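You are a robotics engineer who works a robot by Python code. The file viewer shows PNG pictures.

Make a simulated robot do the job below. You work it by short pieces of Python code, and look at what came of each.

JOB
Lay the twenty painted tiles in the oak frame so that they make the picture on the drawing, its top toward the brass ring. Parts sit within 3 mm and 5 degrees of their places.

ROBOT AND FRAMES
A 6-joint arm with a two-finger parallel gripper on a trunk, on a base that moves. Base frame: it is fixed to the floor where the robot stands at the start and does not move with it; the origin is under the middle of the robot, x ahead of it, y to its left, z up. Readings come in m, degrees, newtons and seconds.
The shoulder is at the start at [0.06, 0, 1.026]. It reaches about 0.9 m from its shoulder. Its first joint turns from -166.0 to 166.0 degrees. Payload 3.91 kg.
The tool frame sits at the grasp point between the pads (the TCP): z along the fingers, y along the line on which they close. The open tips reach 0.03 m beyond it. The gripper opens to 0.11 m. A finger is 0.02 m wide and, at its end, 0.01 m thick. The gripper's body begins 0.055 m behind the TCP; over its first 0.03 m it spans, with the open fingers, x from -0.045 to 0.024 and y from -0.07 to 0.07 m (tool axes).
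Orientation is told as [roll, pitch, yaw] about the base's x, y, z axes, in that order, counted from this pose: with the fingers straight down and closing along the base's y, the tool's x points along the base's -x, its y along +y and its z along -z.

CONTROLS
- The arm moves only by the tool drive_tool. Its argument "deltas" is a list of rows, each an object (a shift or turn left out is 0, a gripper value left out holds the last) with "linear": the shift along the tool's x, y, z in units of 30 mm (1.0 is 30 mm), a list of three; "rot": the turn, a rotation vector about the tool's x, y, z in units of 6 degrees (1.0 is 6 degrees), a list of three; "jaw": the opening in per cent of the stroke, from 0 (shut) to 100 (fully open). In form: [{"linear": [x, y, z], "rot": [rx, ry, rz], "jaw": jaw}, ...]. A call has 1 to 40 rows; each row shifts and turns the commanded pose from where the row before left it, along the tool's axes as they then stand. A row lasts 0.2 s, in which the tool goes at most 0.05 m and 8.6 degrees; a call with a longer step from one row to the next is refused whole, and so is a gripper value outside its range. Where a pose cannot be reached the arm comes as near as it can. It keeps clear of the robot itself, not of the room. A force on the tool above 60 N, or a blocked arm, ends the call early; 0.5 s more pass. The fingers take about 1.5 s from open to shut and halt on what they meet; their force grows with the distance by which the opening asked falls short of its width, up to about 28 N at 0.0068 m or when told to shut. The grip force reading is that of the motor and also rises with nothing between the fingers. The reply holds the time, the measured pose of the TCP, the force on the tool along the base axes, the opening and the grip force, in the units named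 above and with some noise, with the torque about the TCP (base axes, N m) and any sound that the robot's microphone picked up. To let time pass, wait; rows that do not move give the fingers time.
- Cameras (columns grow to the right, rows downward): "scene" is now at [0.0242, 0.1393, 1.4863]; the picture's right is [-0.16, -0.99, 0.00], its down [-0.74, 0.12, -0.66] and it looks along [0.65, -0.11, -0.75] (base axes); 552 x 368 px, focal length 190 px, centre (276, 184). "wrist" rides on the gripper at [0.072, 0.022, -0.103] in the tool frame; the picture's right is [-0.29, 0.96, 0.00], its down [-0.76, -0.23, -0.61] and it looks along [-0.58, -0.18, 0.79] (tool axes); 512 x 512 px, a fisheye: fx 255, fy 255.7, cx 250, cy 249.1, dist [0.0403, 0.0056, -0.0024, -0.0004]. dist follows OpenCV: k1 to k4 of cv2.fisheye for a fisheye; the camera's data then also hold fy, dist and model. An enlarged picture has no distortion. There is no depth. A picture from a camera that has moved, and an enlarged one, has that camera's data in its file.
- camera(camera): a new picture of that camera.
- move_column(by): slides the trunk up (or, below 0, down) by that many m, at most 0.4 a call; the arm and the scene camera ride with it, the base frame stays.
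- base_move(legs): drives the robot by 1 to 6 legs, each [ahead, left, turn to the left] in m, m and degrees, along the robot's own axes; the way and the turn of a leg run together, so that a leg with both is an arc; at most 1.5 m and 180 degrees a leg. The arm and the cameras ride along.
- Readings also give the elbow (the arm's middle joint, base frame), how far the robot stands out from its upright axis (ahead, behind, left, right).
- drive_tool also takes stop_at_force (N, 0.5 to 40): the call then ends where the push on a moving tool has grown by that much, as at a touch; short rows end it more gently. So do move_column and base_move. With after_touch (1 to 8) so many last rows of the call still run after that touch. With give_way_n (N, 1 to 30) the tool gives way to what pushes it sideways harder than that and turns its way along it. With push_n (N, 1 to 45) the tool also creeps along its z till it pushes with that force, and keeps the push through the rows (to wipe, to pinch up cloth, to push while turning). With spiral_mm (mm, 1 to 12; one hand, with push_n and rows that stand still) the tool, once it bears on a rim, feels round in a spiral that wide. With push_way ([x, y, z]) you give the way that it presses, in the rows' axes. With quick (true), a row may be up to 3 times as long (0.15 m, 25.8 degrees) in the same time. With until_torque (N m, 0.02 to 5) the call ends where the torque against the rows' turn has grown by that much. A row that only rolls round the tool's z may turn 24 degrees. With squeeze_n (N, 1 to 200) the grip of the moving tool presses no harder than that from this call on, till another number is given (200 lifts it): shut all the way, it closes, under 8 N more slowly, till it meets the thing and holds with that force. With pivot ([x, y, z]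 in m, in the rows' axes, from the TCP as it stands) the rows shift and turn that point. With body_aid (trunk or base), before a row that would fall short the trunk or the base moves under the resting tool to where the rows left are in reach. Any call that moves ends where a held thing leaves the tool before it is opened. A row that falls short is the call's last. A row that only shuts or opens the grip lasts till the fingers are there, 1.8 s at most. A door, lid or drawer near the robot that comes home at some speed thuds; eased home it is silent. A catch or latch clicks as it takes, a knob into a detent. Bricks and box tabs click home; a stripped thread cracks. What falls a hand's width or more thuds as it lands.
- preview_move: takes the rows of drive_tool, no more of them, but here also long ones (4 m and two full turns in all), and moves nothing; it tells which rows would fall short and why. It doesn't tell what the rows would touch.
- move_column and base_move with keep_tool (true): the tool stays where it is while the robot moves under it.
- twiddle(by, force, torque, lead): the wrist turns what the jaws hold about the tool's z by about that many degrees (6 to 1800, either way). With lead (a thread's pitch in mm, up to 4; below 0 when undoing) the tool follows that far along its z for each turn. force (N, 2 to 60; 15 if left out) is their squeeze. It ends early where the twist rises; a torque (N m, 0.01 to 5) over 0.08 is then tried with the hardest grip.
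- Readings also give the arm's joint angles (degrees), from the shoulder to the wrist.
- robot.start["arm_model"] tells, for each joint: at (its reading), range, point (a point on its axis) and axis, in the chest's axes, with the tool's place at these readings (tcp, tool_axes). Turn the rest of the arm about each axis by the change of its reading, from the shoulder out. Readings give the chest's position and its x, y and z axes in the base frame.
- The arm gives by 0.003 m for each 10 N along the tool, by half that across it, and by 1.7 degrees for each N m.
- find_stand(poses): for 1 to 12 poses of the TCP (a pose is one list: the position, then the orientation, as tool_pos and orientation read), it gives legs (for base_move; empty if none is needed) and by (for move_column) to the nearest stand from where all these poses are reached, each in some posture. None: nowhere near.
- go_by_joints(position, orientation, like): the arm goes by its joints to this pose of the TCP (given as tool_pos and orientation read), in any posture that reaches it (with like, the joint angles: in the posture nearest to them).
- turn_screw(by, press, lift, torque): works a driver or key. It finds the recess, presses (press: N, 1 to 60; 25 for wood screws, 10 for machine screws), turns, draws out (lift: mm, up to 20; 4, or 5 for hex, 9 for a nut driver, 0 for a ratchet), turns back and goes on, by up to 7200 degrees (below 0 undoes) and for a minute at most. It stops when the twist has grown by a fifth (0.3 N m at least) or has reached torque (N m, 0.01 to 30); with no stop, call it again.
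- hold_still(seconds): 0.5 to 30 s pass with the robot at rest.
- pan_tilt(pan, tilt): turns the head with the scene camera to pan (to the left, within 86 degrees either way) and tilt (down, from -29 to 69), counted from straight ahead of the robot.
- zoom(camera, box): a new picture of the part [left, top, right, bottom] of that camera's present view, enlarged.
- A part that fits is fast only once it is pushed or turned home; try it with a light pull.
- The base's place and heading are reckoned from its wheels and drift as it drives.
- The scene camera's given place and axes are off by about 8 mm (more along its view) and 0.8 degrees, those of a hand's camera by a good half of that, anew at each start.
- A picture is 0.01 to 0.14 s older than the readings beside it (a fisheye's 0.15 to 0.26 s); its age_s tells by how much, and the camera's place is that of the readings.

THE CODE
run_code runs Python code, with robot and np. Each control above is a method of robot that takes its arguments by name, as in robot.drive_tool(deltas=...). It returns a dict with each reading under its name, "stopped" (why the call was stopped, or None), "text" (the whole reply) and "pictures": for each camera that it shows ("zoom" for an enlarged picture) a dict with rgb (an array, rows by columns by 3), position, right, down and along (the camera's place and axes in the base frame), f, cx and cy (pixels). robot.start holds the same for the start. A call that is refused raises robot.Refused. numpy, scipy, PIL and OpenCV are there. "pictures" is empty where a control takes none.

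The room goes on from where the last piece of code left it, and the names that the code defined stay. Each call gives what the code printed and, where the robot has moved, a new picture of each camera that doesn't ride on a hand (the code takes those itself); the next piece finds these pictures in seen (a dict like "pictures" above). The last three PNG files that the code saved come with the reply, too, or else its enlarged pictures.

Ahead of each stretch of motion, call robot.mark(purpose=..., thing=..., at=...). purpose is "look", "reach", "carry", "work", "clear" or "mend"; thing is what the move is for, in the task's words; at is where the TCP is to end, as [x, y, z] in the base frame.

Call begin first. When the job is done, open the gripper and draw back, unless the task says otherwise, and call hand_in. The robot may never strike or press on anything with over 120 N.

Request:
begin()

```text
The code runs in /workdir/runs/start0.
t: 0.0
tool_pos: [0.2297, -0.2435, 1.1033]
orientation: [0.0, -0.1, 0.1]
contact_force: [0.2, 0.2, -0.1]
moment: [-0.01, -0.02, 0.0]
width: 0.11
gripper_force: 0.1
joint angles: [54.9, 0.1, 0.0, 98.8, 0.0, 81.1, -55.0]
elbow: [0.0413, 0.0233, 1.389]
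trunk travel left (down, up): [-0.466, 0.124]
robot x, y, heading: [-0.0002, -0.0001, -0.1]
stands out: [0.296, 0.296, 0.296, 0.314]
chest position: [0.0001, 0.0013, 1.0264]
chest axes: [[1.0, 0.0, 0.0], [0.0, 1.0, -0.0001], [0.0, 0.0001, 1.0]]
head pan, tilt: [-9.2, 48.5]
at 0 s; pictures: scene
```

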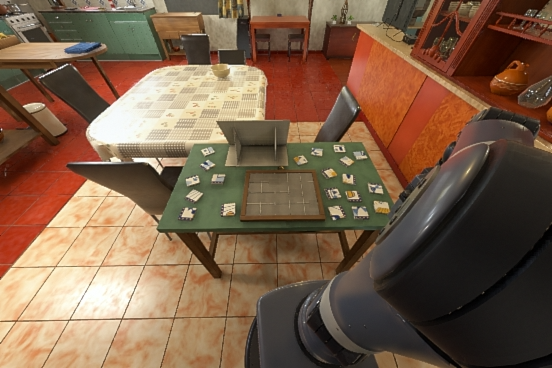

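```python
from PIL import Image
import cv2
print(robot.start.keys())
print({k:v for k,v in robot.start.items() if k not in('pictures','text')})
p=robot.start['pictures']['scene']
print({k:v for k,v in p.items() if k!='rgb'})
z=robot.zoom(camera='scene', box=[150,110,400,250])
zp=z['pictures']['zoom']
print({k:v for k,v in zp.items() if k!='rgb'}, zp['rgb'].shape)
Image.fromarray(zp['rgb']).save('z0.png')
```

```text
dict_keys(['stopped', 'text', 't', 'tool_pos', 'orientation', 'contact_force', 'moment', 'width', 'gripper_force', 'joint angles', 'elbow', 'trunk travel left (down, up)', 'robot x, y, heading', 'stands out', 'chest position', 'chest axes', 'head pan, tilt', 'pictures', 'arm_model'])
{'stopped': None, 't': 0.0, 'tool_pos': [0.2297, -0.2435, 1.1033], 'orientation': [0.0, -0.1, 0.1], 'contact_force': [0.2, 0.2, -0.1], 'moment': [-0.01, -0.02, 0.0], 'width': 0.11, 'gripper_force': 0.1, 'joint angles': [54.9, 0.1, 0.0, 98.8, 0.0, 81.1, -55.0], 'elbow': [0.0413, 0.0233, 1.389], 'trunk travel left (down, up)': [-0.466, 0.124], 'robot x, y, heading': [-0.0002, -0.0001, -0.1], 'stands out': [0.296, 0.296, 0.296, 0.314], 'chest position': [0.0001, 0.0013, 1.0264], 'chest axes': [[1.0, 0.0, 0.0], [0.0, 1.0, -0.0001], [0.0, 0.0001, 1.0]], 'head pan, tilt': [-9.2, 48.5], 'arm_model': {'at': [54.94, 0.11, 0.0, 98.75, 0.0, 81.14, -54.96], 'range': [[-164.0, 164.0], [-84.0, 118.0], [0.0, 0.0], [2.0, 152.0], [-164.0, 164.0], [-115.0, 115.0], [-172.0, 172.0]], 'point': [[0.06, -0.0001, -0.1655], [0.0601, -0.0001, 0.0002], [0.0602, -0.0003, 0.1094], [0.0432, 0.0238, 0.3642], [0.1016, -0.0593, 0.318], [0.2313, -0.2441, 0.2828], [0.2313, -0.2441, 0.2128]], 'axis': [[0.0, 0.0001, -1.0], [0.8186, 0.5744, 0.0], [0.0, 0.0, 0.0], [0.8186, 0.5744, 0.0], [0.5675, -0.8088, -0.1542], [0.8186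, 0.5744, 0.0], [-0.0001, 0.0001, -1.0]], 'slides': [False, False, False, False, False, False, False], 'tcp': [0.2312, -0.2441, 0.0778], 'tool_axes': [[-1.0, -0.0003, 0.0001], [-0.0003, 1.0, 0.0001], [-0.0001, 0.0001, -1.0]]}}
{'position': array([0.0242, 0.1393, 1.4863]), 'right': array([-1.603e-01, -9.871e-01,  1.000e-04]), 'down': array([-0.7388,  0.12  , -0.6631]), 'along': array([ 0.6545, -0.1064, -0.7485]), 'f': 189.5, 'cx': 276.0, 'cy': 184.0, 'age_s': 0.018}
{'position': array([0.0242, 0.1393, 1.4863]), 'right': array([-1.603e-01, -9.871e-01,  1.000e-04]), 'down': array([-0.7388,  0.12  , -0.6631]), 'along': array([ 0.6545, -0.1064, -0.7485]), 'f': 418.3, 'cx': 278.2, 'cy': 192.8, 'age_s': 0.018} (368, 552, 3)
at 0 s; pictures: z0.png
```

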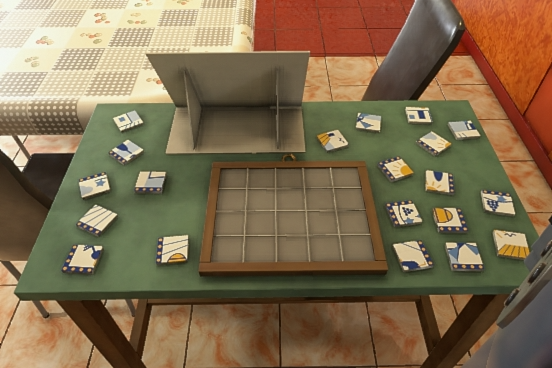

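```python
def zoom(cam, box, name=None):
    z=robot.zoom(camera=cam, box=box)
    zp=z['pictures']['zoom']
    if name: Image.fromarray(zp['rgb']).save(name)
    return zp
zs={}
zs['stand']=zoom('scene',[205,112,303,177],'z1.png')
zs['frame']=zoom('scene',[232,160,335,228],'z2.png')
zs['right']=zoom('scene',[285,140,405,225],'z3.png')
for k,v in zs.items(): print(k,v['f'],v['cx'],v['cy'],v['rgb'].shape)
```

```text
stand 1067.2 399.9 406.5 (368, 552, 3)
frame 1015.4 235.8 130.4 (368, 552, 3)
right 820.3 -22.7 190.5 (368, 552, 3)
at 0 s; pictures: z1.png, z2.png, z3.png
```

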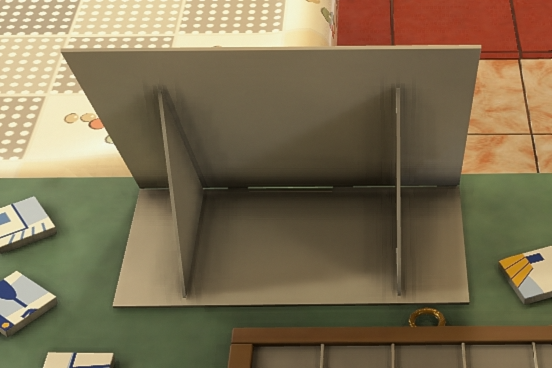

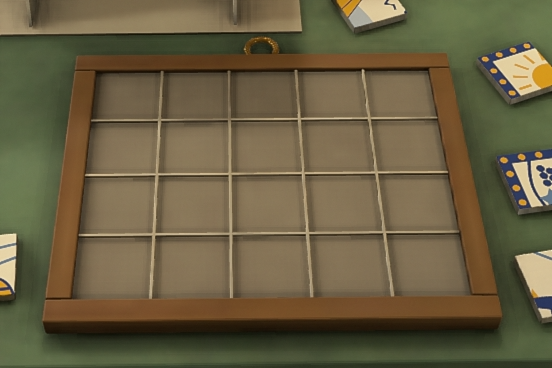

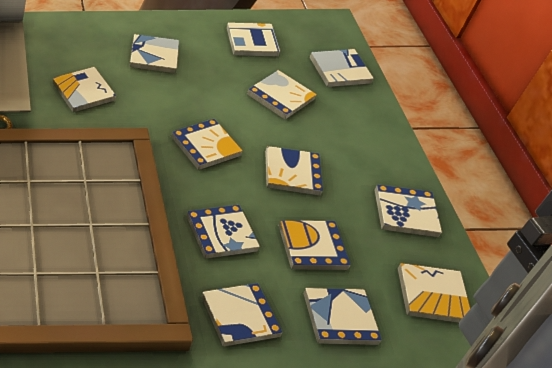

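```python
zs['left']=zoom('scene',[160,140,262,225],'z1.png')
w=robot.camera(camera='wrist')
wp=w['pictures']['wrist']
print({k:v for k,v in wp.items() if k!='rgb'})
Image.fromarray(wp['rgb']).resize((1024,1024),Image.LANCZOS).save('w0.png')
print(w['text'])
```

```text
{'position': array([ 0.1601, -0.2225,  1.2048]), 'right': array([ 2.902e-01,  9.569e-01, -4.000e-04]), 'down': array([ 0.7592, -0.2301,  0.6088]), 'along': array([ 0.5825, -0.1769, -0.7933]), 'f': 255.0, 'cx': 250.0, 'cy': 249.1, 'fy': 255.7, 'dist': array([ 0.0403,  0.0056, -0.0024, -0.0004]), 'model': 'fisheye', 'age_s': 0.206}
taken
at 0 s; pictures: z1.png, w0.png
```

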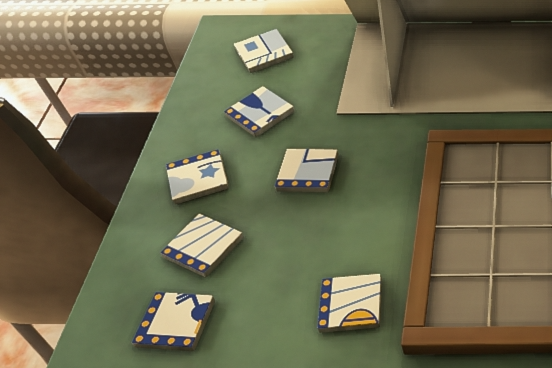

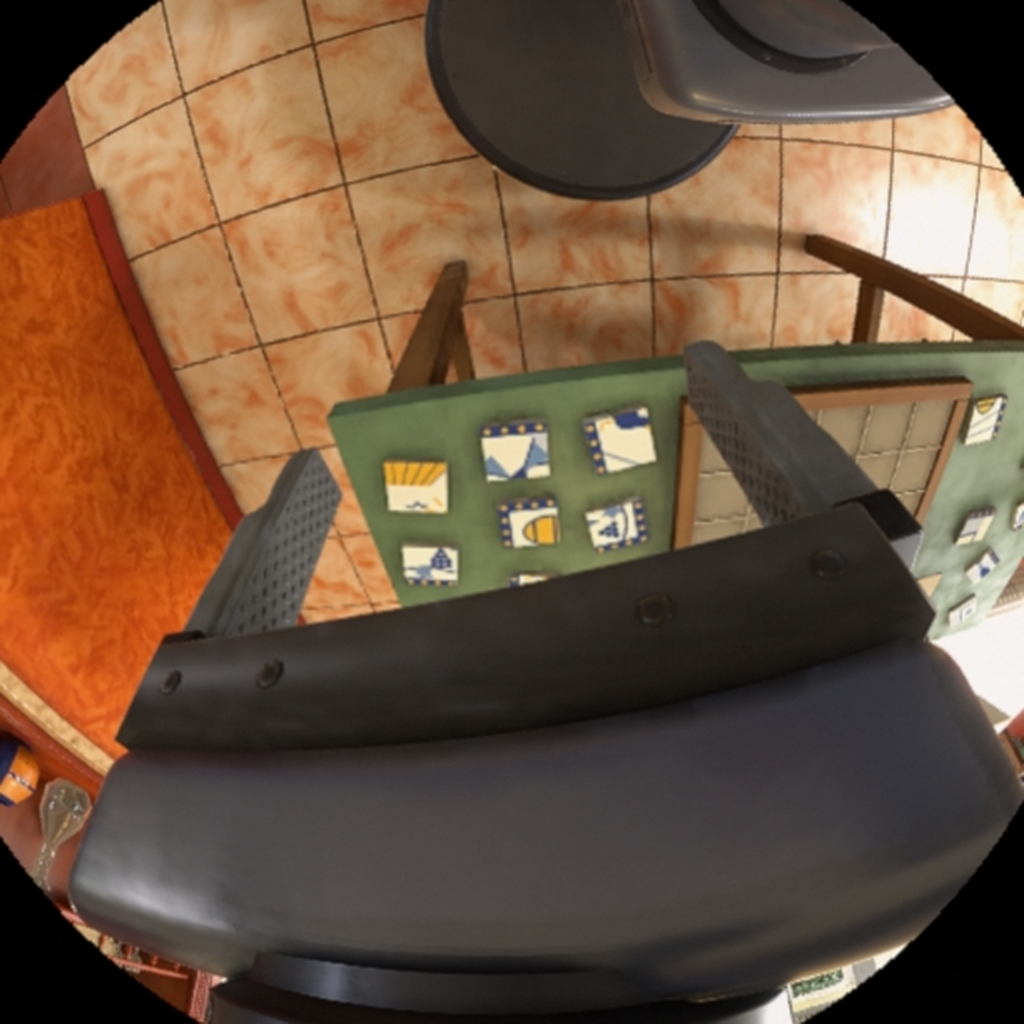

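```python
from scipy.spatial.transform import Rotation as Rot
def camR(c):
    R=np.array([c['right'],c['down'],c['along']],float).T
    u,s,vt=np.linalg.svd(R); return u@vt
def rays(c,uv):
    uv=np.atleast_2d(np.array(uv,float))
    fy=c.get('fy',c['f'])
    x=(uv[:,0]-c['cx'])/c['f']; y=(uv[:,1]-c['cy'])/fy
    if c.get('model')=='fisheye':
        td=np.hypot(x,y); th=td.copy(); k=c['dist']
        for _ in range(15):
            th=td/(1+k[0]*th**2+k[1]*th**4+k[2]*th**6+k[3]*th**8)
        s=np.sin(th)/np.maximum(td,1e-9)
        d=np.stack([x*s,y*s,np.cos(th)],1)
    else:
        d=np.stack([x,y,np.ones_like(x)],1); d/=np.linalg.norm(d,axis=1)[:,None]
    return d@camR(c).T
def proj(c,P):
    P=np.atleast_2d(np.array(P,float))
    q=(P-np.array(c['position']))@camR(c)
    fy=c.get('fy',c['f'])
    if c.get('model')=='fisheye':
        r=np.hypot(q[:,0],q[:,1]); th=np.arctan2(r,q[:,2]); k=c['dist']
        td=th*(1+k[0]*th**2+k[1]*th**4+k[2]*th**6+k[3]*th**8)
        s=td/np.maximum(r,1e-12)
        return np.stack([c['cx']+c['f']*q[:,0]*s,c['cy']+fy*q[:,1]*s],1)
    return np.stack([c['cx']+c['f']*q[:,0]/q[:,2],c['cy']+fy*q[:,1]/q[:,2]],1)
def onz(c,uv,z):
    d=rays(c,uv); p=np.array(c['position'])
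    t=(z-p[2])/d[:,2]
    return p+d*t[:,None]
def tri(obs):
    A=np.zeros((3,3));b=np.zeros(3)
    for c,uv in obs:
        d=rays(c,uv)[0]; M=np.eye(3)-np.outer(d,d); A+=M; b+=M@np.array(c['position'])
    P=np.linalg.solve(A,b)
    res=[np.linalg.norm(np.cross(P-np.array(c['position']),rays(c,uv)[0])) for c,uv in obs]
    return P,res
wz=zoom('wrist',[180,180,350,310],'z1.png')
print({k:v for k,v in wz.items() if k!='rgb'},wz['rgb'].shape)
zs['rn']=zoom('scene',[320,180,400,225],'z2.png')
print({k:v for k,v in zs['rn'].items() if k!='rgb'})
```

```text
{'position': array([ 0.1601, -0.2225,  1.2048]), 'right': array([ 2.902e-01,  9.569e-01, -4.000e-04]), 'down': array([ 0.7592, -0.2301,  0.6088]), 'along': array([ 0.5825, -0.1769, -0.7933]), 'f': 723.9, 'cx': 207.7, 'cy': 268.8, 'age_s': 0.206} (512, 512, 3)
{'position': array([0.0242, 0.1393, 1.4863]), 'right': array([-1.603e-01, -9.871e-01,  1.000e-04]), 'down': array([-0.7388,  0.12  , -0.6631]), 'along': array([ 0.6545, -0.1064, -0.7485]), 'f': 1307.3, 'cx': -303.6, 'cy': 56.3, 'age_s': 0.018}
at 0 s; pictures: z1.png, z2.png
```

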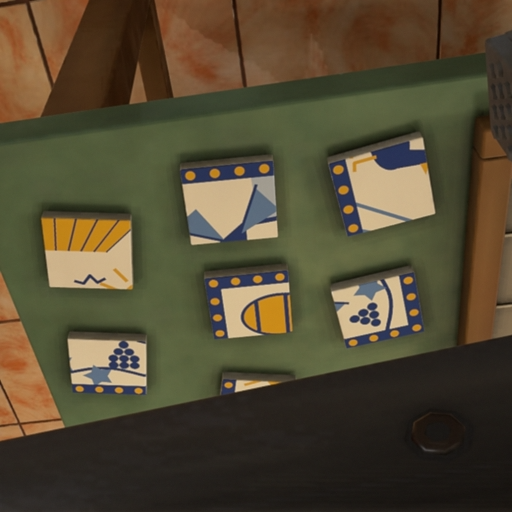

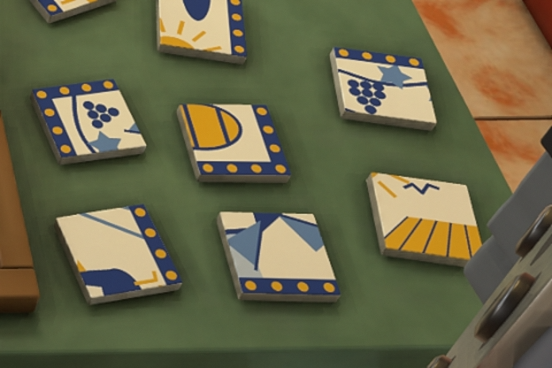

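```python
pairs=[((219,212),(277,237)),((314,213),(191,245)),((339,294),(180,163)),((243,293),(274,160)),
((179,104),(293,332)),((265,105),(214,339)),((289,175),(205,271)),((201,174),(289,269)),
((56,217),(436,214)),((143,204),(348,236)),((182,283),(328,156)),((90,298),(422,137)),
((333,47),(147,395)),((421,57),(72,391)),((436,123),(67,338)),((344,111),(146,339))]
Ps=[]
for a,b in pairs:
    P,r=tri([(zs['rn'],a),(wz,b)]); Ps.append(P); print(P.round(4),np.round(r,4))
Ps=np.array(Ps).reshape(-1,4,3)
for q in Ps: print([np.linalg.norm(q[i]-q[(i+1)%4]).round(4) for i in range(4)])
```

```text
[ 0.4355 -0.2583  0.8112] [0.0012 0.0012]
[ 0.4229 -0.314   0.815 ] [0.001 0.001]
[ 0.366  -0.3028  0.8117] [0.0007 0.0007]
[ 0.3774 -0.2466  0.8133] [0.0015 0.0015]
[ 0.5192 -0.2667  0.8145] [0.0007 0.0007]
[ 0.5105 -0.324   0.8129] [0.0009 0.0009]
[ 0.4522 -0.3131  0.8112] [0.0015 0.0015]
[ 0.4614 -0.2565  0.8156] [0.0005 0.0005]
[ 0.4472 -0.1559  0.8123] [0.0009 0.0009]
[ 0.4481 -0.2133  0.812 ] [0.001 0.001]
[ 0.3888 -0.2146  0.8101] [0.0009 0.0009]
[ 0.3908 -0.1576  0.8089] [0.0012 0.0012]
[ 0.5471 -0.3891  0.8187] [0.0007 0.0007]
[ 0.5296 -0.445   0.8164] [0.0003 0.0003]
[ 0.4756 -0.4255  0.8163] [0.0007 0.0007]
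[ 0.4952 -0.3715  0.8148] [0.0002 0.0002]
[np.float64(0.0571), np.float64(0.058), np.float64(0.0573), np.float64(0.0593)]
[np.float64(0.058), np.float64(0.0594), np.float64(0.0575), np.float64(0.0587)]
[np.float64(0.0574), np.float64(0.0593), np.float64(0.057), np.float64(0.0565)]
[np.float64(0.0587), np.float64(0.0574), np.float64(0.0574), np.float64(0.055)]
at 0 s; pictures: none, as the robot has not moved
```

```python
def mosaic_caps(cam, x0,y0,x1,y1, bw=69,bh=46):
    caps=[]
    xs=np.arange(x0,x1-bw*0.3,bw*0.85); ys=np.arange(y0,y1-bh*0.3,bh*0.85)
    for y in ys:
        for x in xs:
            caps.append(zoom(cam,[int(x),int(y),int(x)+bw,int(y)+bh]))
    return caps
def ortho(caps,xr,yr,z,res=0.0005):
    # image: up=+x, left=+y
    xs=np.arange(xr[1],xr[0],-res); ys=np.arange(yr[1],yr[0],-res)
    X,Y=np.meshgrid(xs,ys,indexing='ij')
    P=np.stack([X.ravel(),Y.ravel(),np.full(X.size,z)],1)
    acc=np.zeros(X.shape+(3,),np.float32); W=np.zeros(X.shape,np.float32)
    for c in caps:
        uv=proj(c,P).reshape(X.shape+(2,)).astype(np.float32)-0.5
        h,w=c['rgb'].shape[:2]
        im=cv2.remap(c['rgb'],uv[...,0],uv[...,1],cv2.INTER_CUBIC)
        wt=np.clip(np.minimum(np.minimum(uv[...,0],w-1-uv[...,0]),np.minimum(uv[...,1],h-1-uv[...,1])),0,30)
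        acc+=im*wt[...,None]; W+=wt
    return (acc/np.maximum(W,1e-6)[...,None]).clip(0,255).astype(np.uint8)
caps0=mosaic_caps('scene',152,112,410,240,bw=90,bh=60)
print(len(caps0))
o=ortho(caps0,(0.28,0.95),(-0.56,0.60),0.812,0.0007)
Image.fromarray(o).save('o0.png'); print(o.shape)
```

```text
12
(958, 1658, 3)
at 0 s; pictures: o0.png
```

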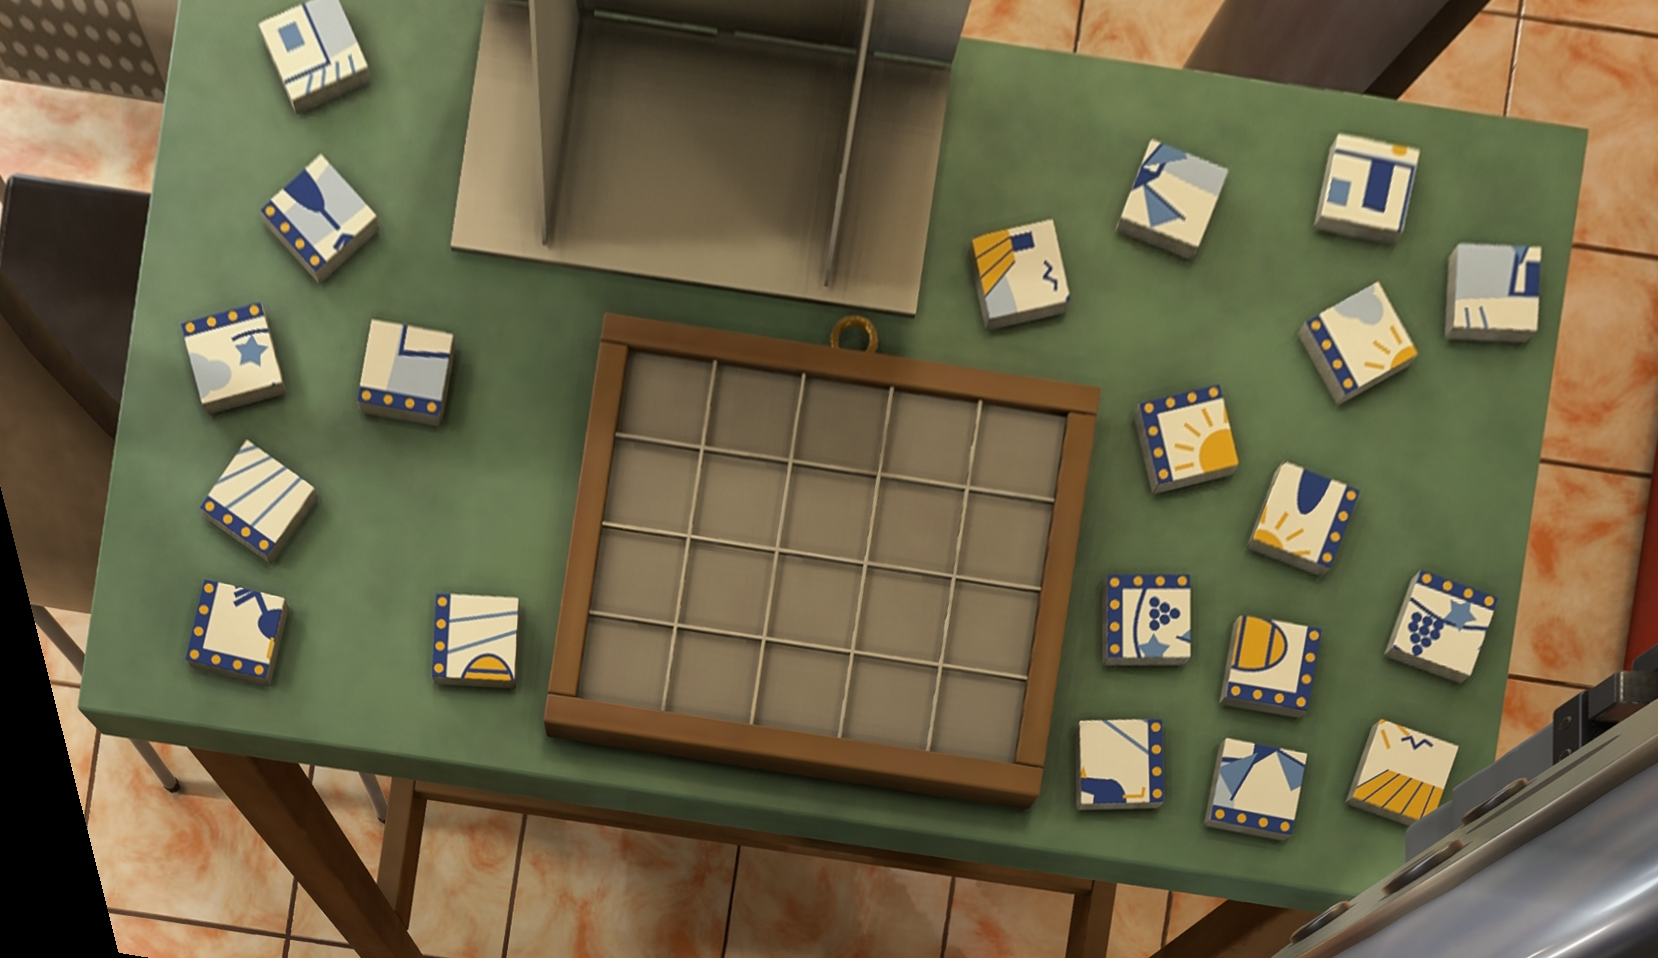

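```python
zs['body']=zoom('scene',[170,210,410,368],'z1.png')
wb=zoom('wrist',[200,0,512,230],'z2.png')
print({k:v for k,v in wb.items() if k!='rgb'},wb['rgb'].shape)
print({k:v for k,v in zs['body'].items() if k!='rgb'})
c=zs['stand']
for z in [0.80,0.803,0.806]:
    print(z,onz(c,[(113,305),(469,302),(460,185),(139,188)],z).round(3).tolist())
for z in [0.95,0.98,1.0,1.02,1.04]:
    P=onz(c,[(62,49),(480,46)],z); print(z,P.round(3).tolist(),np.linalg.norm(P[0]-P[1]))
```

```text
{'position': array([ 0.1601, -0.2225,  1.2048]), 'right': array([ 2.902e-01,  9.569e-01, -4.000e-04]), 'down': array([ 0.7592, -0.2301,  0.6088]), 'along': array([ 0.5825, -0.1769, -0.7933]), 'f': 211.3, 'cx': 58.8, 'cy': 452.8, 'age_s': 0.206} (512, 512, 3)
{'position': array([0.0242, 0.1393, 1.4863]), 'right': array([-1.603e-01, -9.871e-01,  1.000e-04]), 'down': array([-0.7388,  0.12  , -0.6631]), 'along': array([ 0.6545, -0.1064, -0.7485]), 'f': 435.8, 'cx': 243.8, 'cy': -55.2, 'age_s': 0.018}
0.8 [[0.793, 0.287, 0.8], [0.744, -0.043, 0.8], [0.922, -0.071, 0.8], [0.971, 0.263, 0.8]]
0.803 [[0.79, 0.286, 0.803], [0.74, -0.043, 0.803], [0.918, -0.07, 0.803], [0.966, 0.262, 0.803]]
0.806 [[0.786, 0.286, 0.806], [0.737, -0.042, 0.806], [0.914, -0.069, 0.806], [0.962, 0.262, 0.806]]
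0.95 [[0.995, 0.308, 0.95], [0.936, -0.087, 0.95]] 0.39935637760043424
0.98 [[0.941, 0.299, 0.98], [0.885, -0.074, 0.98]] 0.37701684501044164
1.0 [[0.904, 0.293, 1.0], [0.851, -0.066, 1.0]] 0.3621238232837799
1.02 [[0.868, 0.286, 1.02], [0.817, -0.057, 1.02]] 0.34723080155711816
1.04 [[0.832, 0.28, 1.04], [0.783, -0.049, 1.04]] 0.33233777983045637
at 0 s; pictures: z1.png, z2.png
```

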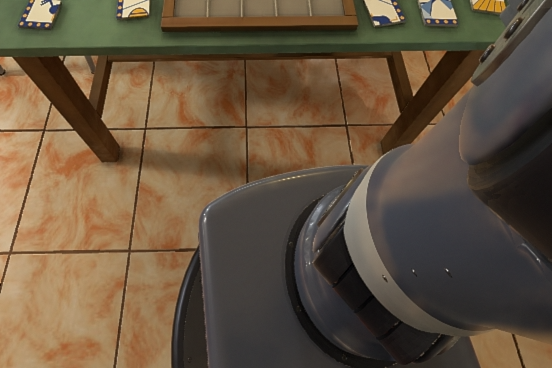

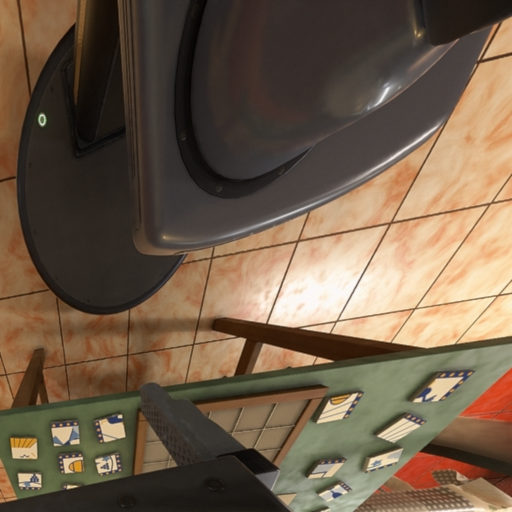

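```python
P,r=tri([(zs['body'],(204,212)),(wb,(443,120))]);print('platform left corner',P,r)
for z in [0.80,0.83,0.86]:
    print(z,onz(wb,[(150,245),(200,243),(300,208),(443,120),(135,100)],z).round(3).tolist(), onz(zs['body'],[(204,212),(280,177),(350,167),(206,350)],z).round(3).tolist())
print('feet',onz(zs['body'],[(112,162),(385,152)],0).round(3), onz(wb,[(214,325),(40,349)],0).round(3))
wc=zoom('wrist',[200,0,400,110],'z2.png')
Image.fromarray(wc['rgb']).resize((1024,1024),Image.LANCZOS).save('z2.png')
print({k:v for k,v in wc.items() if k!='rgb'})
for ps in ([[0.914,0.381,0.84,0,0,0]],[[0.821,-0.358,0.84,0,0,0]],[[0.914,0.381,0.84,0,0,0],[0.47,0,0.84,0,0,0],[0.821,-0.358,0.84,0,0,0]]):
    print(robot.find_stand(poses=ps)['text'])
```

```text
platform left corner [0.14322896 0.17088068 0.84692526] [np.float64(0.00063050358117747), np.float64(0.0006305035811775209)]
0.8 [[0.149, -0.088, 0.8], [0.167, -0.022, 0.8], [0.169, 0.097, 0.8], [0.14, 0.222, 0.8], [0.03, -0.099, 0.8]] [[0.153, 0.173, 0.8], [0.178, 0.062, 0.8], [0.175, -0.041, 0.8], [0.015, 0.185, 0.8]]
0.83 [[0.15, -0.098, 0.83], [0.166, -0.037, 0.83], [0.169, 0.073, 0.83], [0.142, 0.189, 0.83], [0.04, -0.108, 0.83]] [[0.147, 0.172, 0.83], [0.172, 0.065, 0.83], [0.168, -0.033, 0.83], [0.015, 0.183, 0.83]]
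0.86 [[0.15, -0.108, 0.86], [0.166, -0.052, 0.86], [0.168, 0.049, 0.86], [0.143, 0.156, 0.86], [0.05, -0.117, 0.86]] [[0.141, 0.17, 0.86], [0.165, 0.069, 0.86], [0.162, -0.025, 0.86], [0.016, 0.181, 0.86]]
feet [[ 0.485  0.486  0.   ]
 [ 0.375 -0.376  0.   ]] [[ 0.509  0.467  0.   ]
 [ 0.363 -0.387  0.   ]]
{'position': array([ 0.1601, -0.2225,  1.2048]), 'right': array([ 2.902e-01,  9.569e-01, -4.000e-04]), 'down': array([ 0.7592, -0.2301,  0.6088]), 'along': array([ 0.5825, -0.1769, -0.7933]), 'f': 408.1, 'cx': 113.8, 'cy': 708.5, 'age_s': 0.206}
legs: [[0.375, 0.15, 0.0]]
by: 0.1
legs: [[0.375, 0.0, 0.0]]
by: 0.1
legs: [[0.45, 0.15, 0.0], [0.0, 0.0, 15.0]]
by: -0.2
at 0 s; pictures: scene, z2.png
```

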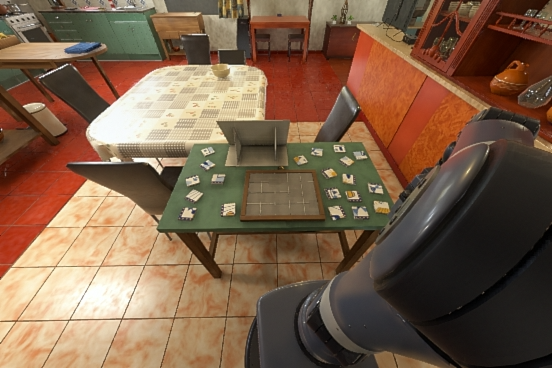

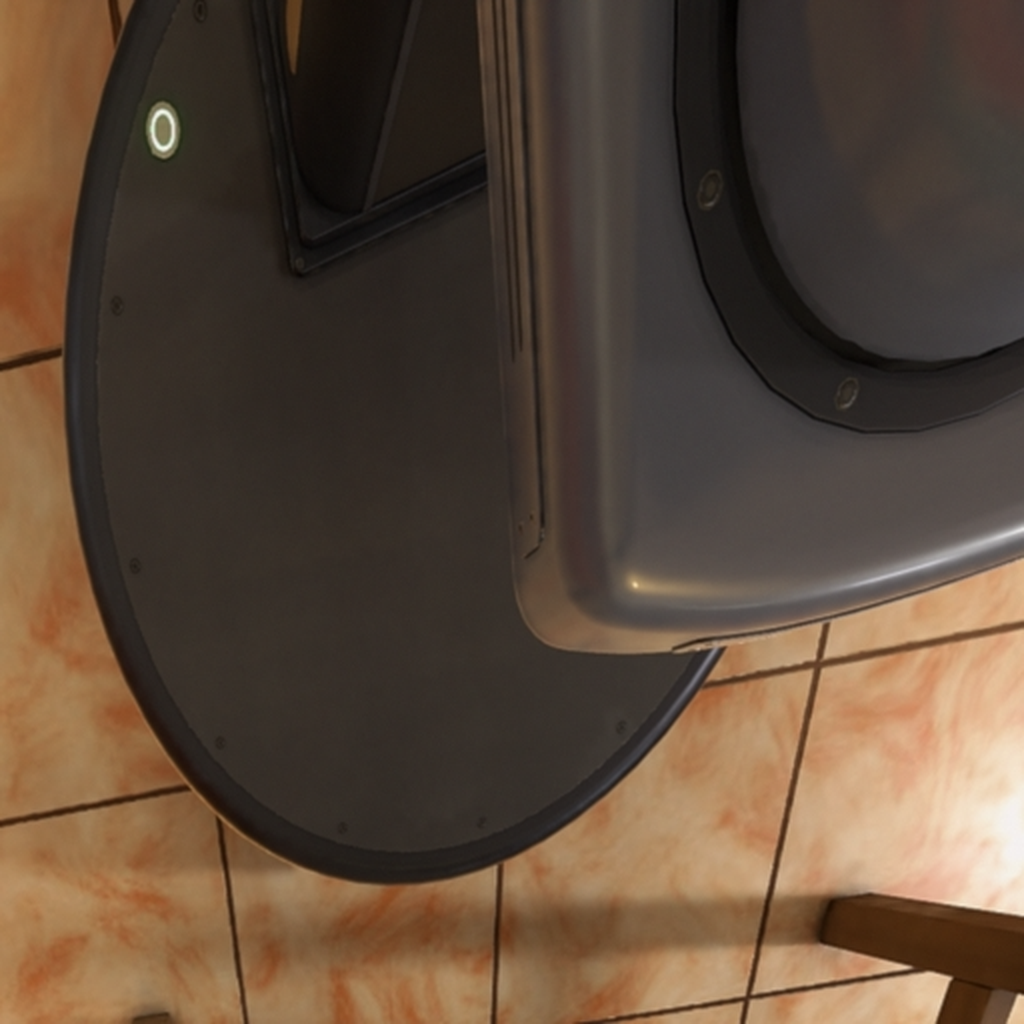

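```python
for i in range(3):
    w=robot.camera(camera='wrist')
    print({k:v for k,v in w.items() if k not in('pictures',)}, w['pictures']['wrist']['position'],w['pictures']['wrist']['along'])
c=zs['body']
for z in [0.80]:
    E=onz(c,[(0,48),(200,45),(460,42)],z);print(E.round(4))
    print(onz(wz,[(0,148),(480,78)],z).round(4))
print('stretcher',[onz(c,[(105,60),(392,58)],z).round(3).tolist() for z in (0.1,0.2,0.3)])
print(robot.preview_move(deltas=[{'linear':[-13,0,0]}])['text'])
```

```text
{'stopped': None, 'text': 'taken', 'taken': ''} [ 0.1601 -0.2225  1.2048] [ 0.5825 -0.1769 -0.7933]
{'stopped': None, 'text': 'taken', 'taken': ''} [ 0.1601 -0.2225  1.2048] [ 0.5825 -0.1769 -0.7933]
{'stopped': None, 'text': 'taken', 'taken': ''} [ 0.1601 -0.2225  1.2048] [ 0.5825 -0.1769 -0.7933]
[[ 0.4556  0.4987  0.8   ]
 [ 0.4056  0.1548  0.8   ]
 [ 0.3383 -0.2966  0.8   ]]
[[ 0.3286 -0.4094  0.8   ]
 [ 0.3687 -0.1191  0.8   ]]
stretcher [[[0.79, 0.499, 0.1], [0.639, -0.479, 0.1]], [[0.735, 0.473, 0.2], [0.594, -0.435, 0.2]], [[0.679, 0.447, 0.3], [0.55, -0.39, 0.3]]]
every row is in reach
at 0 s; pictures: scene
```

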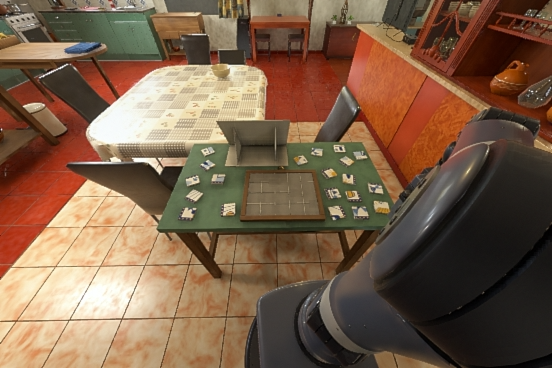

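```python
R0=np.diag([-1.,1,-1])
def Rof(o): return Rot.from_euler('xyz',o,degrees=True).as_matrix()@R0
def oof(R): return Rot.from_matrix(R@R0.T).as_euler('xyz',degrees=True)
S={'p':np.array(robot.start['tool_pos']),'R':Rof(robot.start['orientation'])}
def rows_between(p0,Ra,p1,Rb,n=1):
    rows=[];p=p0.copy();R=Ra.copy()
    rv=Rot.from_matrix(Ra.T@Rb).as_rotvec()
    for i in range(n):
        d=R.T@((p1-p0)/n)
        rows.append({'linear':(d/0.03).tolist(),'rot':(np.degrees(rv/n)/6).tolist()})
        R=R@Rot.from_rotvec(rv/n).as_matrix()
    return rows
for z in (0.835,0.90):
  for r in (0.66,0.68,0.69,0.70):
    t=robot.preview_move(deltas=rows_between(S['p'],S['R'],np.array([0.06+r*0.95,-r*0.3122,z]),Rof([0,0,0]),4))['text']
    print(z,r,t[:300])
```

```text
0.835 0.66 every row is in reach
0.835 0.68 every row is in reach
0.835 0.69 every row is in reach
0.835 0.7 every row is in reach
0.9 0.66 every row is in reach
0.9 0.68 every row is in reach
0.9 0.69 every row is in reach
0.9 0.7 would fall short: row 4 (row 4: joint 3 at its end (1 is at the shoulder); short by 0.008 m and 0.0 degrees; no clear posture reaches the last pose from here; it does with the base 0.1 m ahead and 0.0 to the left; it does with the tool turned by [0.0, -30.0, 0.0] degrees about the base axes; with bo
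at 0 s; pictures: scene
```

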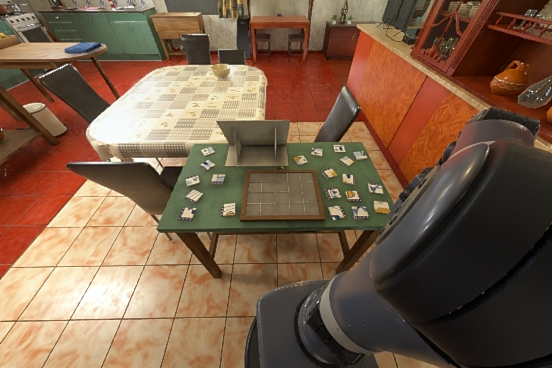

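```python
LOG=[]
def upd(r):
    S['p']=np.array(r['tool_pos']);S['R']=Rof(r['orientation']);S['o']=r['orientation'];S['j']=r['joint angles'];S['r']=r
    LOG.append({k:v for k,v in r.items() if k!='pictures'})
    return r
def brief(r): print({k:r.get(k) for k in ('t','stopped','tool_pos','orientation','contact_force','width','gripper_force','joint angles')})
robot.mark(purpose='reach',thing='table with the tiles, the oak frame and the drawing',at=[0.443,-0.034,1.103])
r=upd(robot.base_move(legs=[[0.213,0.21,0.0]]))
print(r['text'])
VIEWS=[]
def wview(tag,box=None):
    c=robot.camera(camera='wrist')['pictures']['wrist'] if box is None else zoom('wrist',box)
    c=dict(c);c['tag']=tag;c['tp']=S['p'].copy();c['tR']=S['R'].copy();c['j']=S['j']
    VIEWS.append(c);return c
c=wview('A0')
Image.fromarray(c['rgb']).resize((1024,1024),Image.LANCZOS).save('w0.png')
print({k:v for k,v in c.items() if k!='rgb'})
```

```text
t: 6.4
tool_pos: [0.4376, -0.0515, 1.1024]
orientation: [0.0, 0.0, -0.5]
contact_force: [0.6, -0.7, -0.7]
moment: [0.02, -0.02, 0.01]
width: 0.11
gripper_force: 0.0
joint angles: [54.9, 0.1, 0.0, 98.8, 0.0, 81.1, -55.0]
elbow: [0.2557, 0.2188, 1.3894]
trunk travel left (down, up): [-0.466, 0.124]
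robot x, y, heading: [0.2114, 0.1921, -0.6]
stands out: [0.296, 0.296, 0.296, 0.314]
chest position: [0.2082, 0.1939, 1.0256]
chest axes: [[0.9999, -0.0114, 0.0], [0.0114, 0.9999, -0.0001], [0.0, 0.0001, 1.0]]
head pan, tilt: [-9.2, 48.5]
stops so far: 1
stopped in leg 1: the robot was blocked (the scanner: something stands in the base's way); the commanded pose is now the measured one
{'position': array([ 0.3654, -0.0287,  1.2052]), 'right': array([ 2.999e-01,  9.540e-01, -4.000e-04]), 'down': array([ 0.7579, -0.238 ,  0.6074]), 'along': array([ 0.5794, -0.1825, -0.7944]), 'f': 255.0, 'cx': 250.0, 'cy': 249.1, 'fy': 255.7, 'dist': array([ 0.0403,  0.0056, -0.0024, -0.0004]), 'model': 'fisheye', 'age_s': 0.212, 'tag': 'A0', 'tp': array([ 0.4376, -0.0515,  1.1024]), 'tR': array([[-0.99996192,  0.00872654,  0.        ],
       [ 0.00872654,  0.99996192,  0.        ],
       [ 0.        ,  0.        , -1.        ]]), 'j': [54.9, 0.1, 0.0, 98.8, 0.0, 81.1, -55.0]}
at 6 s; pictures: scene, w0.png
```

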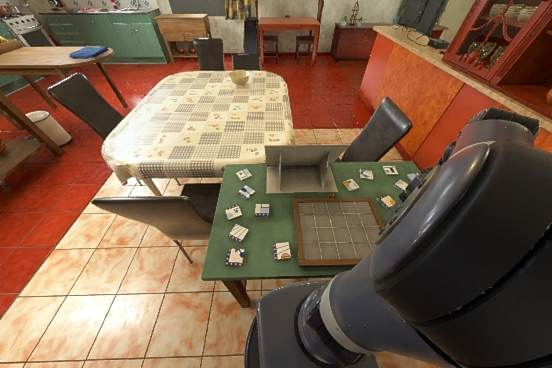

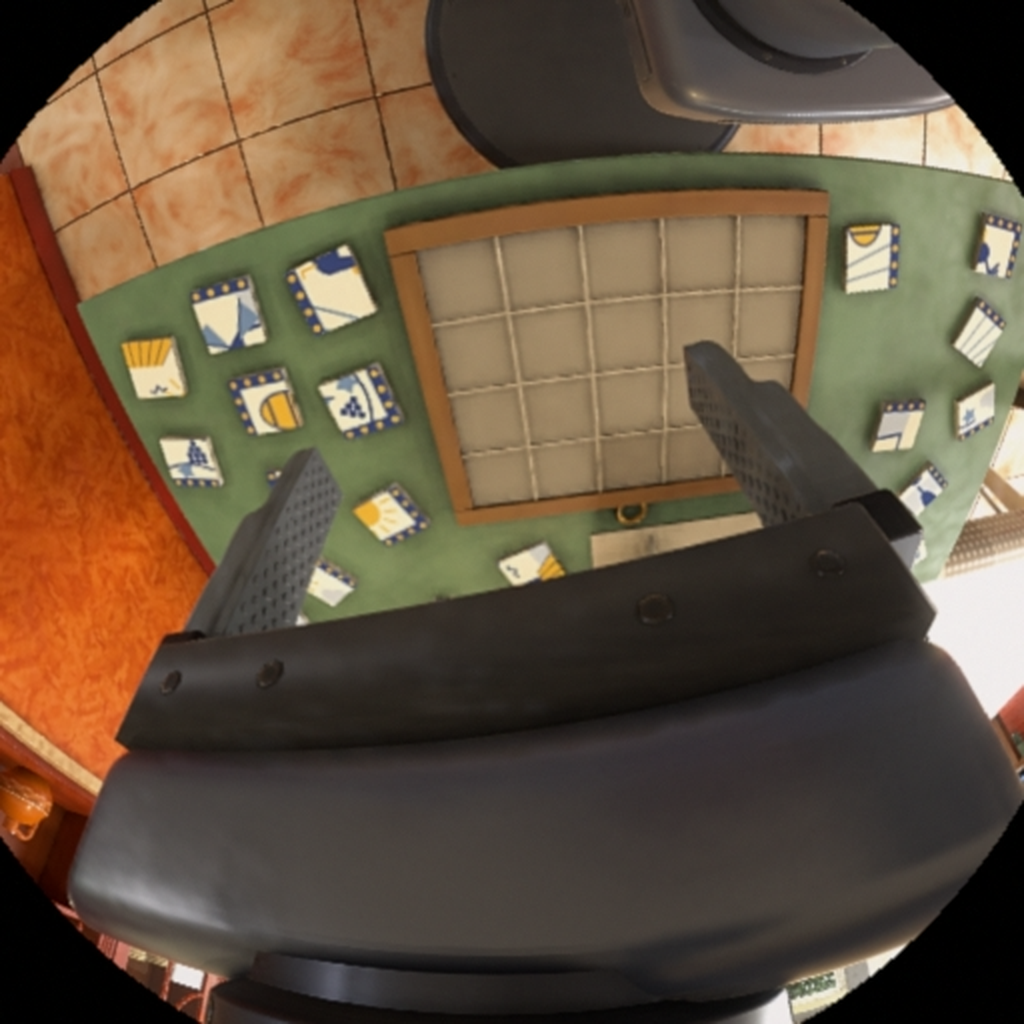

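```python
capsA=mosaic_caps('scene',196,150,420,290,bw=90,bh=60)
print(len(capsA),{k:v for k,v in capsA[0].items() if k!='rgb'})
o=ortho(capsA,(0.36,1.0),(-0.5,0.60),0.812,0.0007)
Image.fromarray(o).save('o0.png'); print(o.shape)
wA=[]
for y in (85,155,225):
    for x in (50,120,190,260,330,400):
        wA.append(wview('A0z',[x,y,x+86,y+86]))
print([round(c['f']) for c in wA])
o2=ortho(wA,(0.36,1.0),(-0.5,0.60),0.812,0.0007)
Image.fromarray(o2).save('o1.png')
Image.fromarray(wA[2]['rgb']).resize((1024,1024),Image.LANCZOS).save('w1.png')
```

```text
9 {'position': array([0.2339, 0.3335, 1.4863]), 'right': array([-1.716e-01, -9.852e-01,  1.000e-04]), 'down': array([-0.7374,  0.1284, -0.6631]), 'along': array([ 0.6533, -0.1139, -0.7485]), 'f': 1162.0, 'cx': 490.7, 'cy': 208.5, 'age_s': 0.025}
(915, 1572, 3)
[789, 1054, 1188, 1128, 954, 612, 954, 1269, 1430, 1381, 1118, 769, 1012, 1318, 1472, 1420, 1174, 824]
at 6 s; pictures: o0.png, o1.png, w1.png
```

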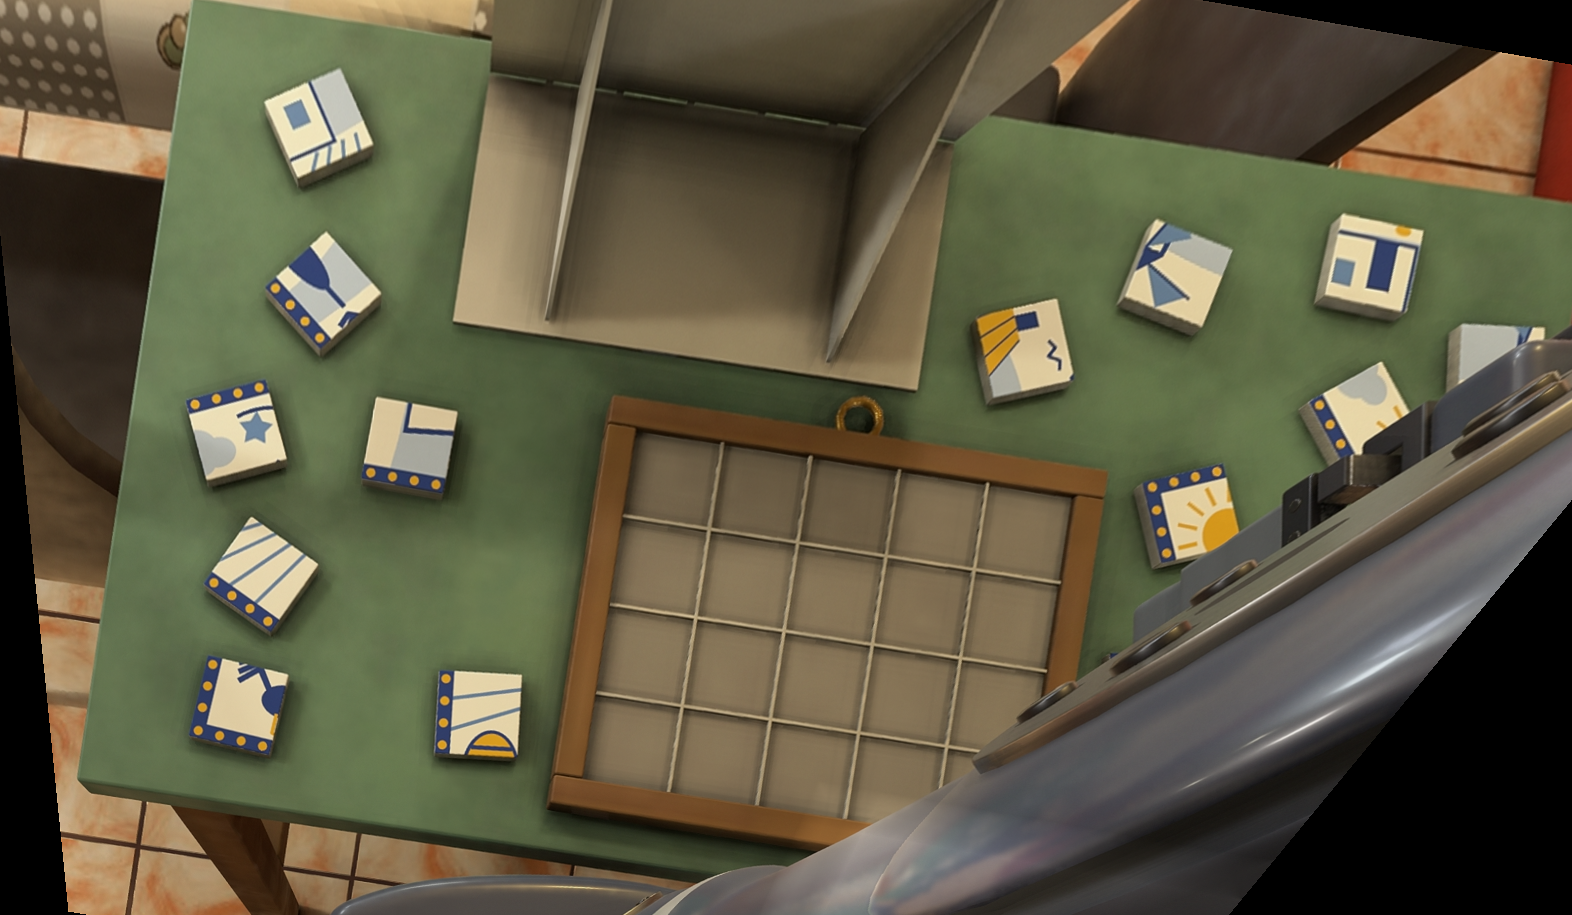

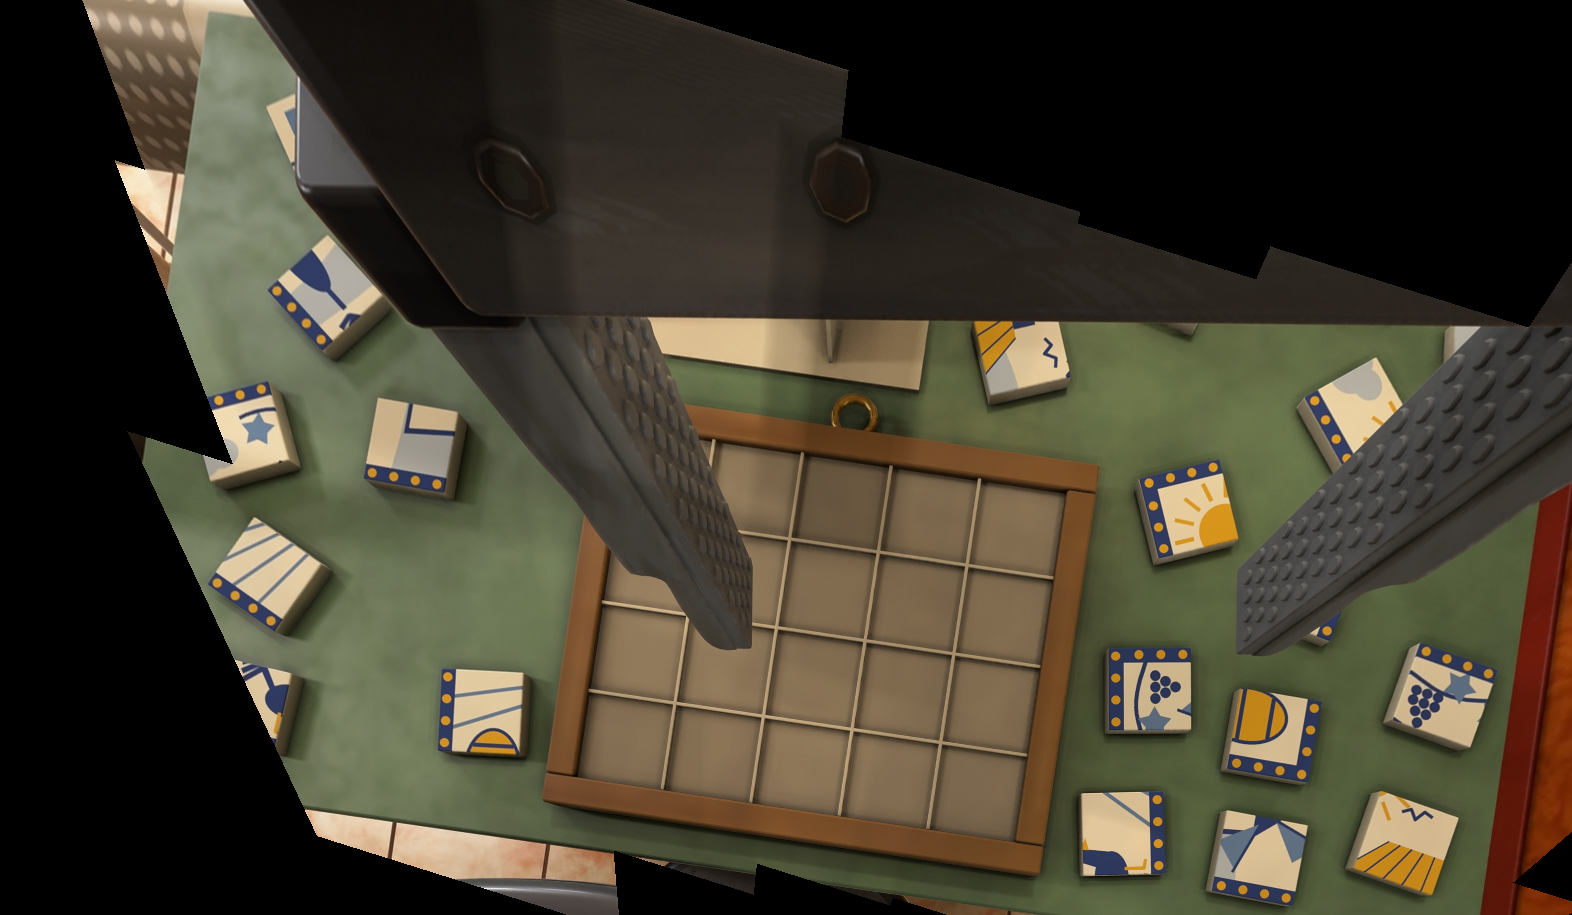

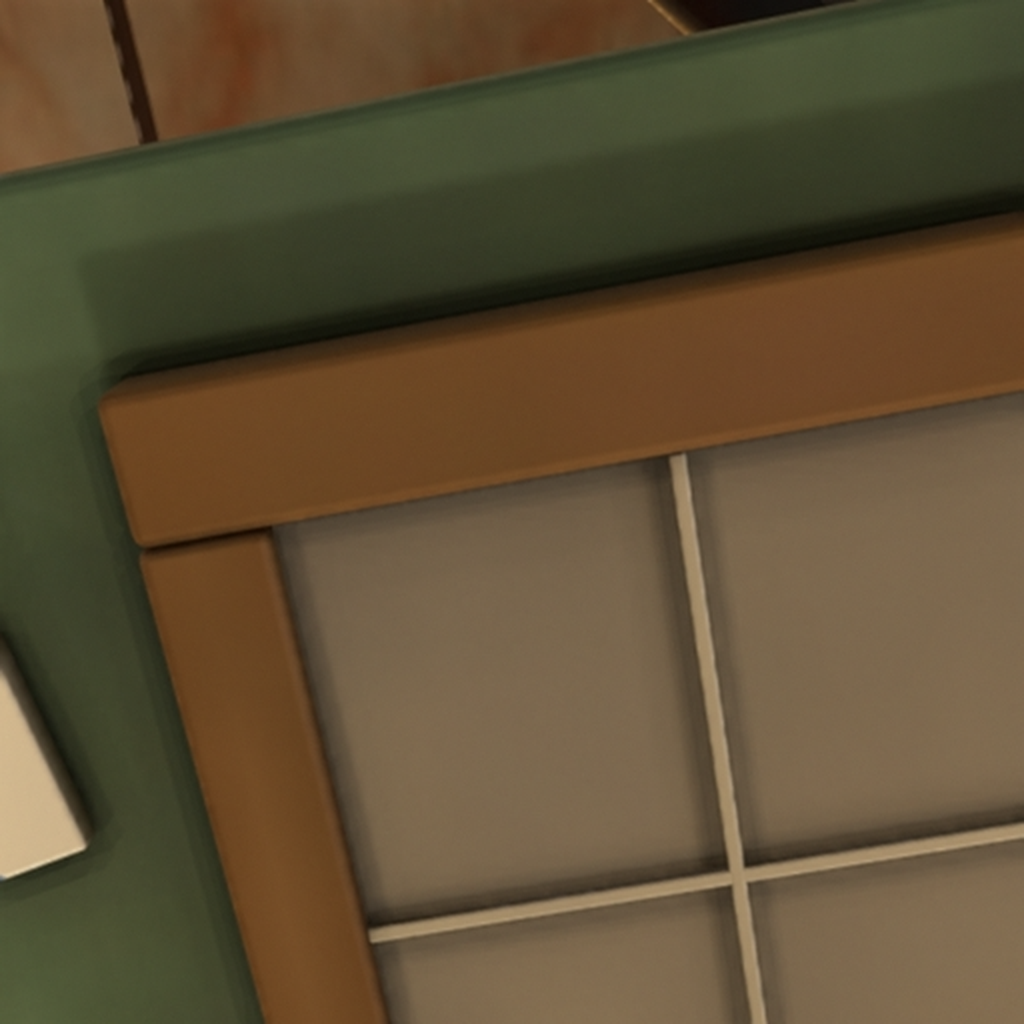

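```python
zs['standA']=zoom('scene',[255,135,355,202],'z1.png')
print({k:v for k,v in zs['standA'].items() if k!='rgb'})
```

```text
{'position': array([0.2339, 0.3335, 1.4863]), 'right': array([-1.716e-01, -9.852e-01,  1.000e-04]), 'down': array([-0.7374,  0.1284, -0.6631]), 'along': array([ 0.6533, -0.1139, -0.7485]), 'f': 1040.6, 'cx': 116.7, 'cy': 269.1, 'age_s': 0.025}
at 6 s; pictures: z1.png
```

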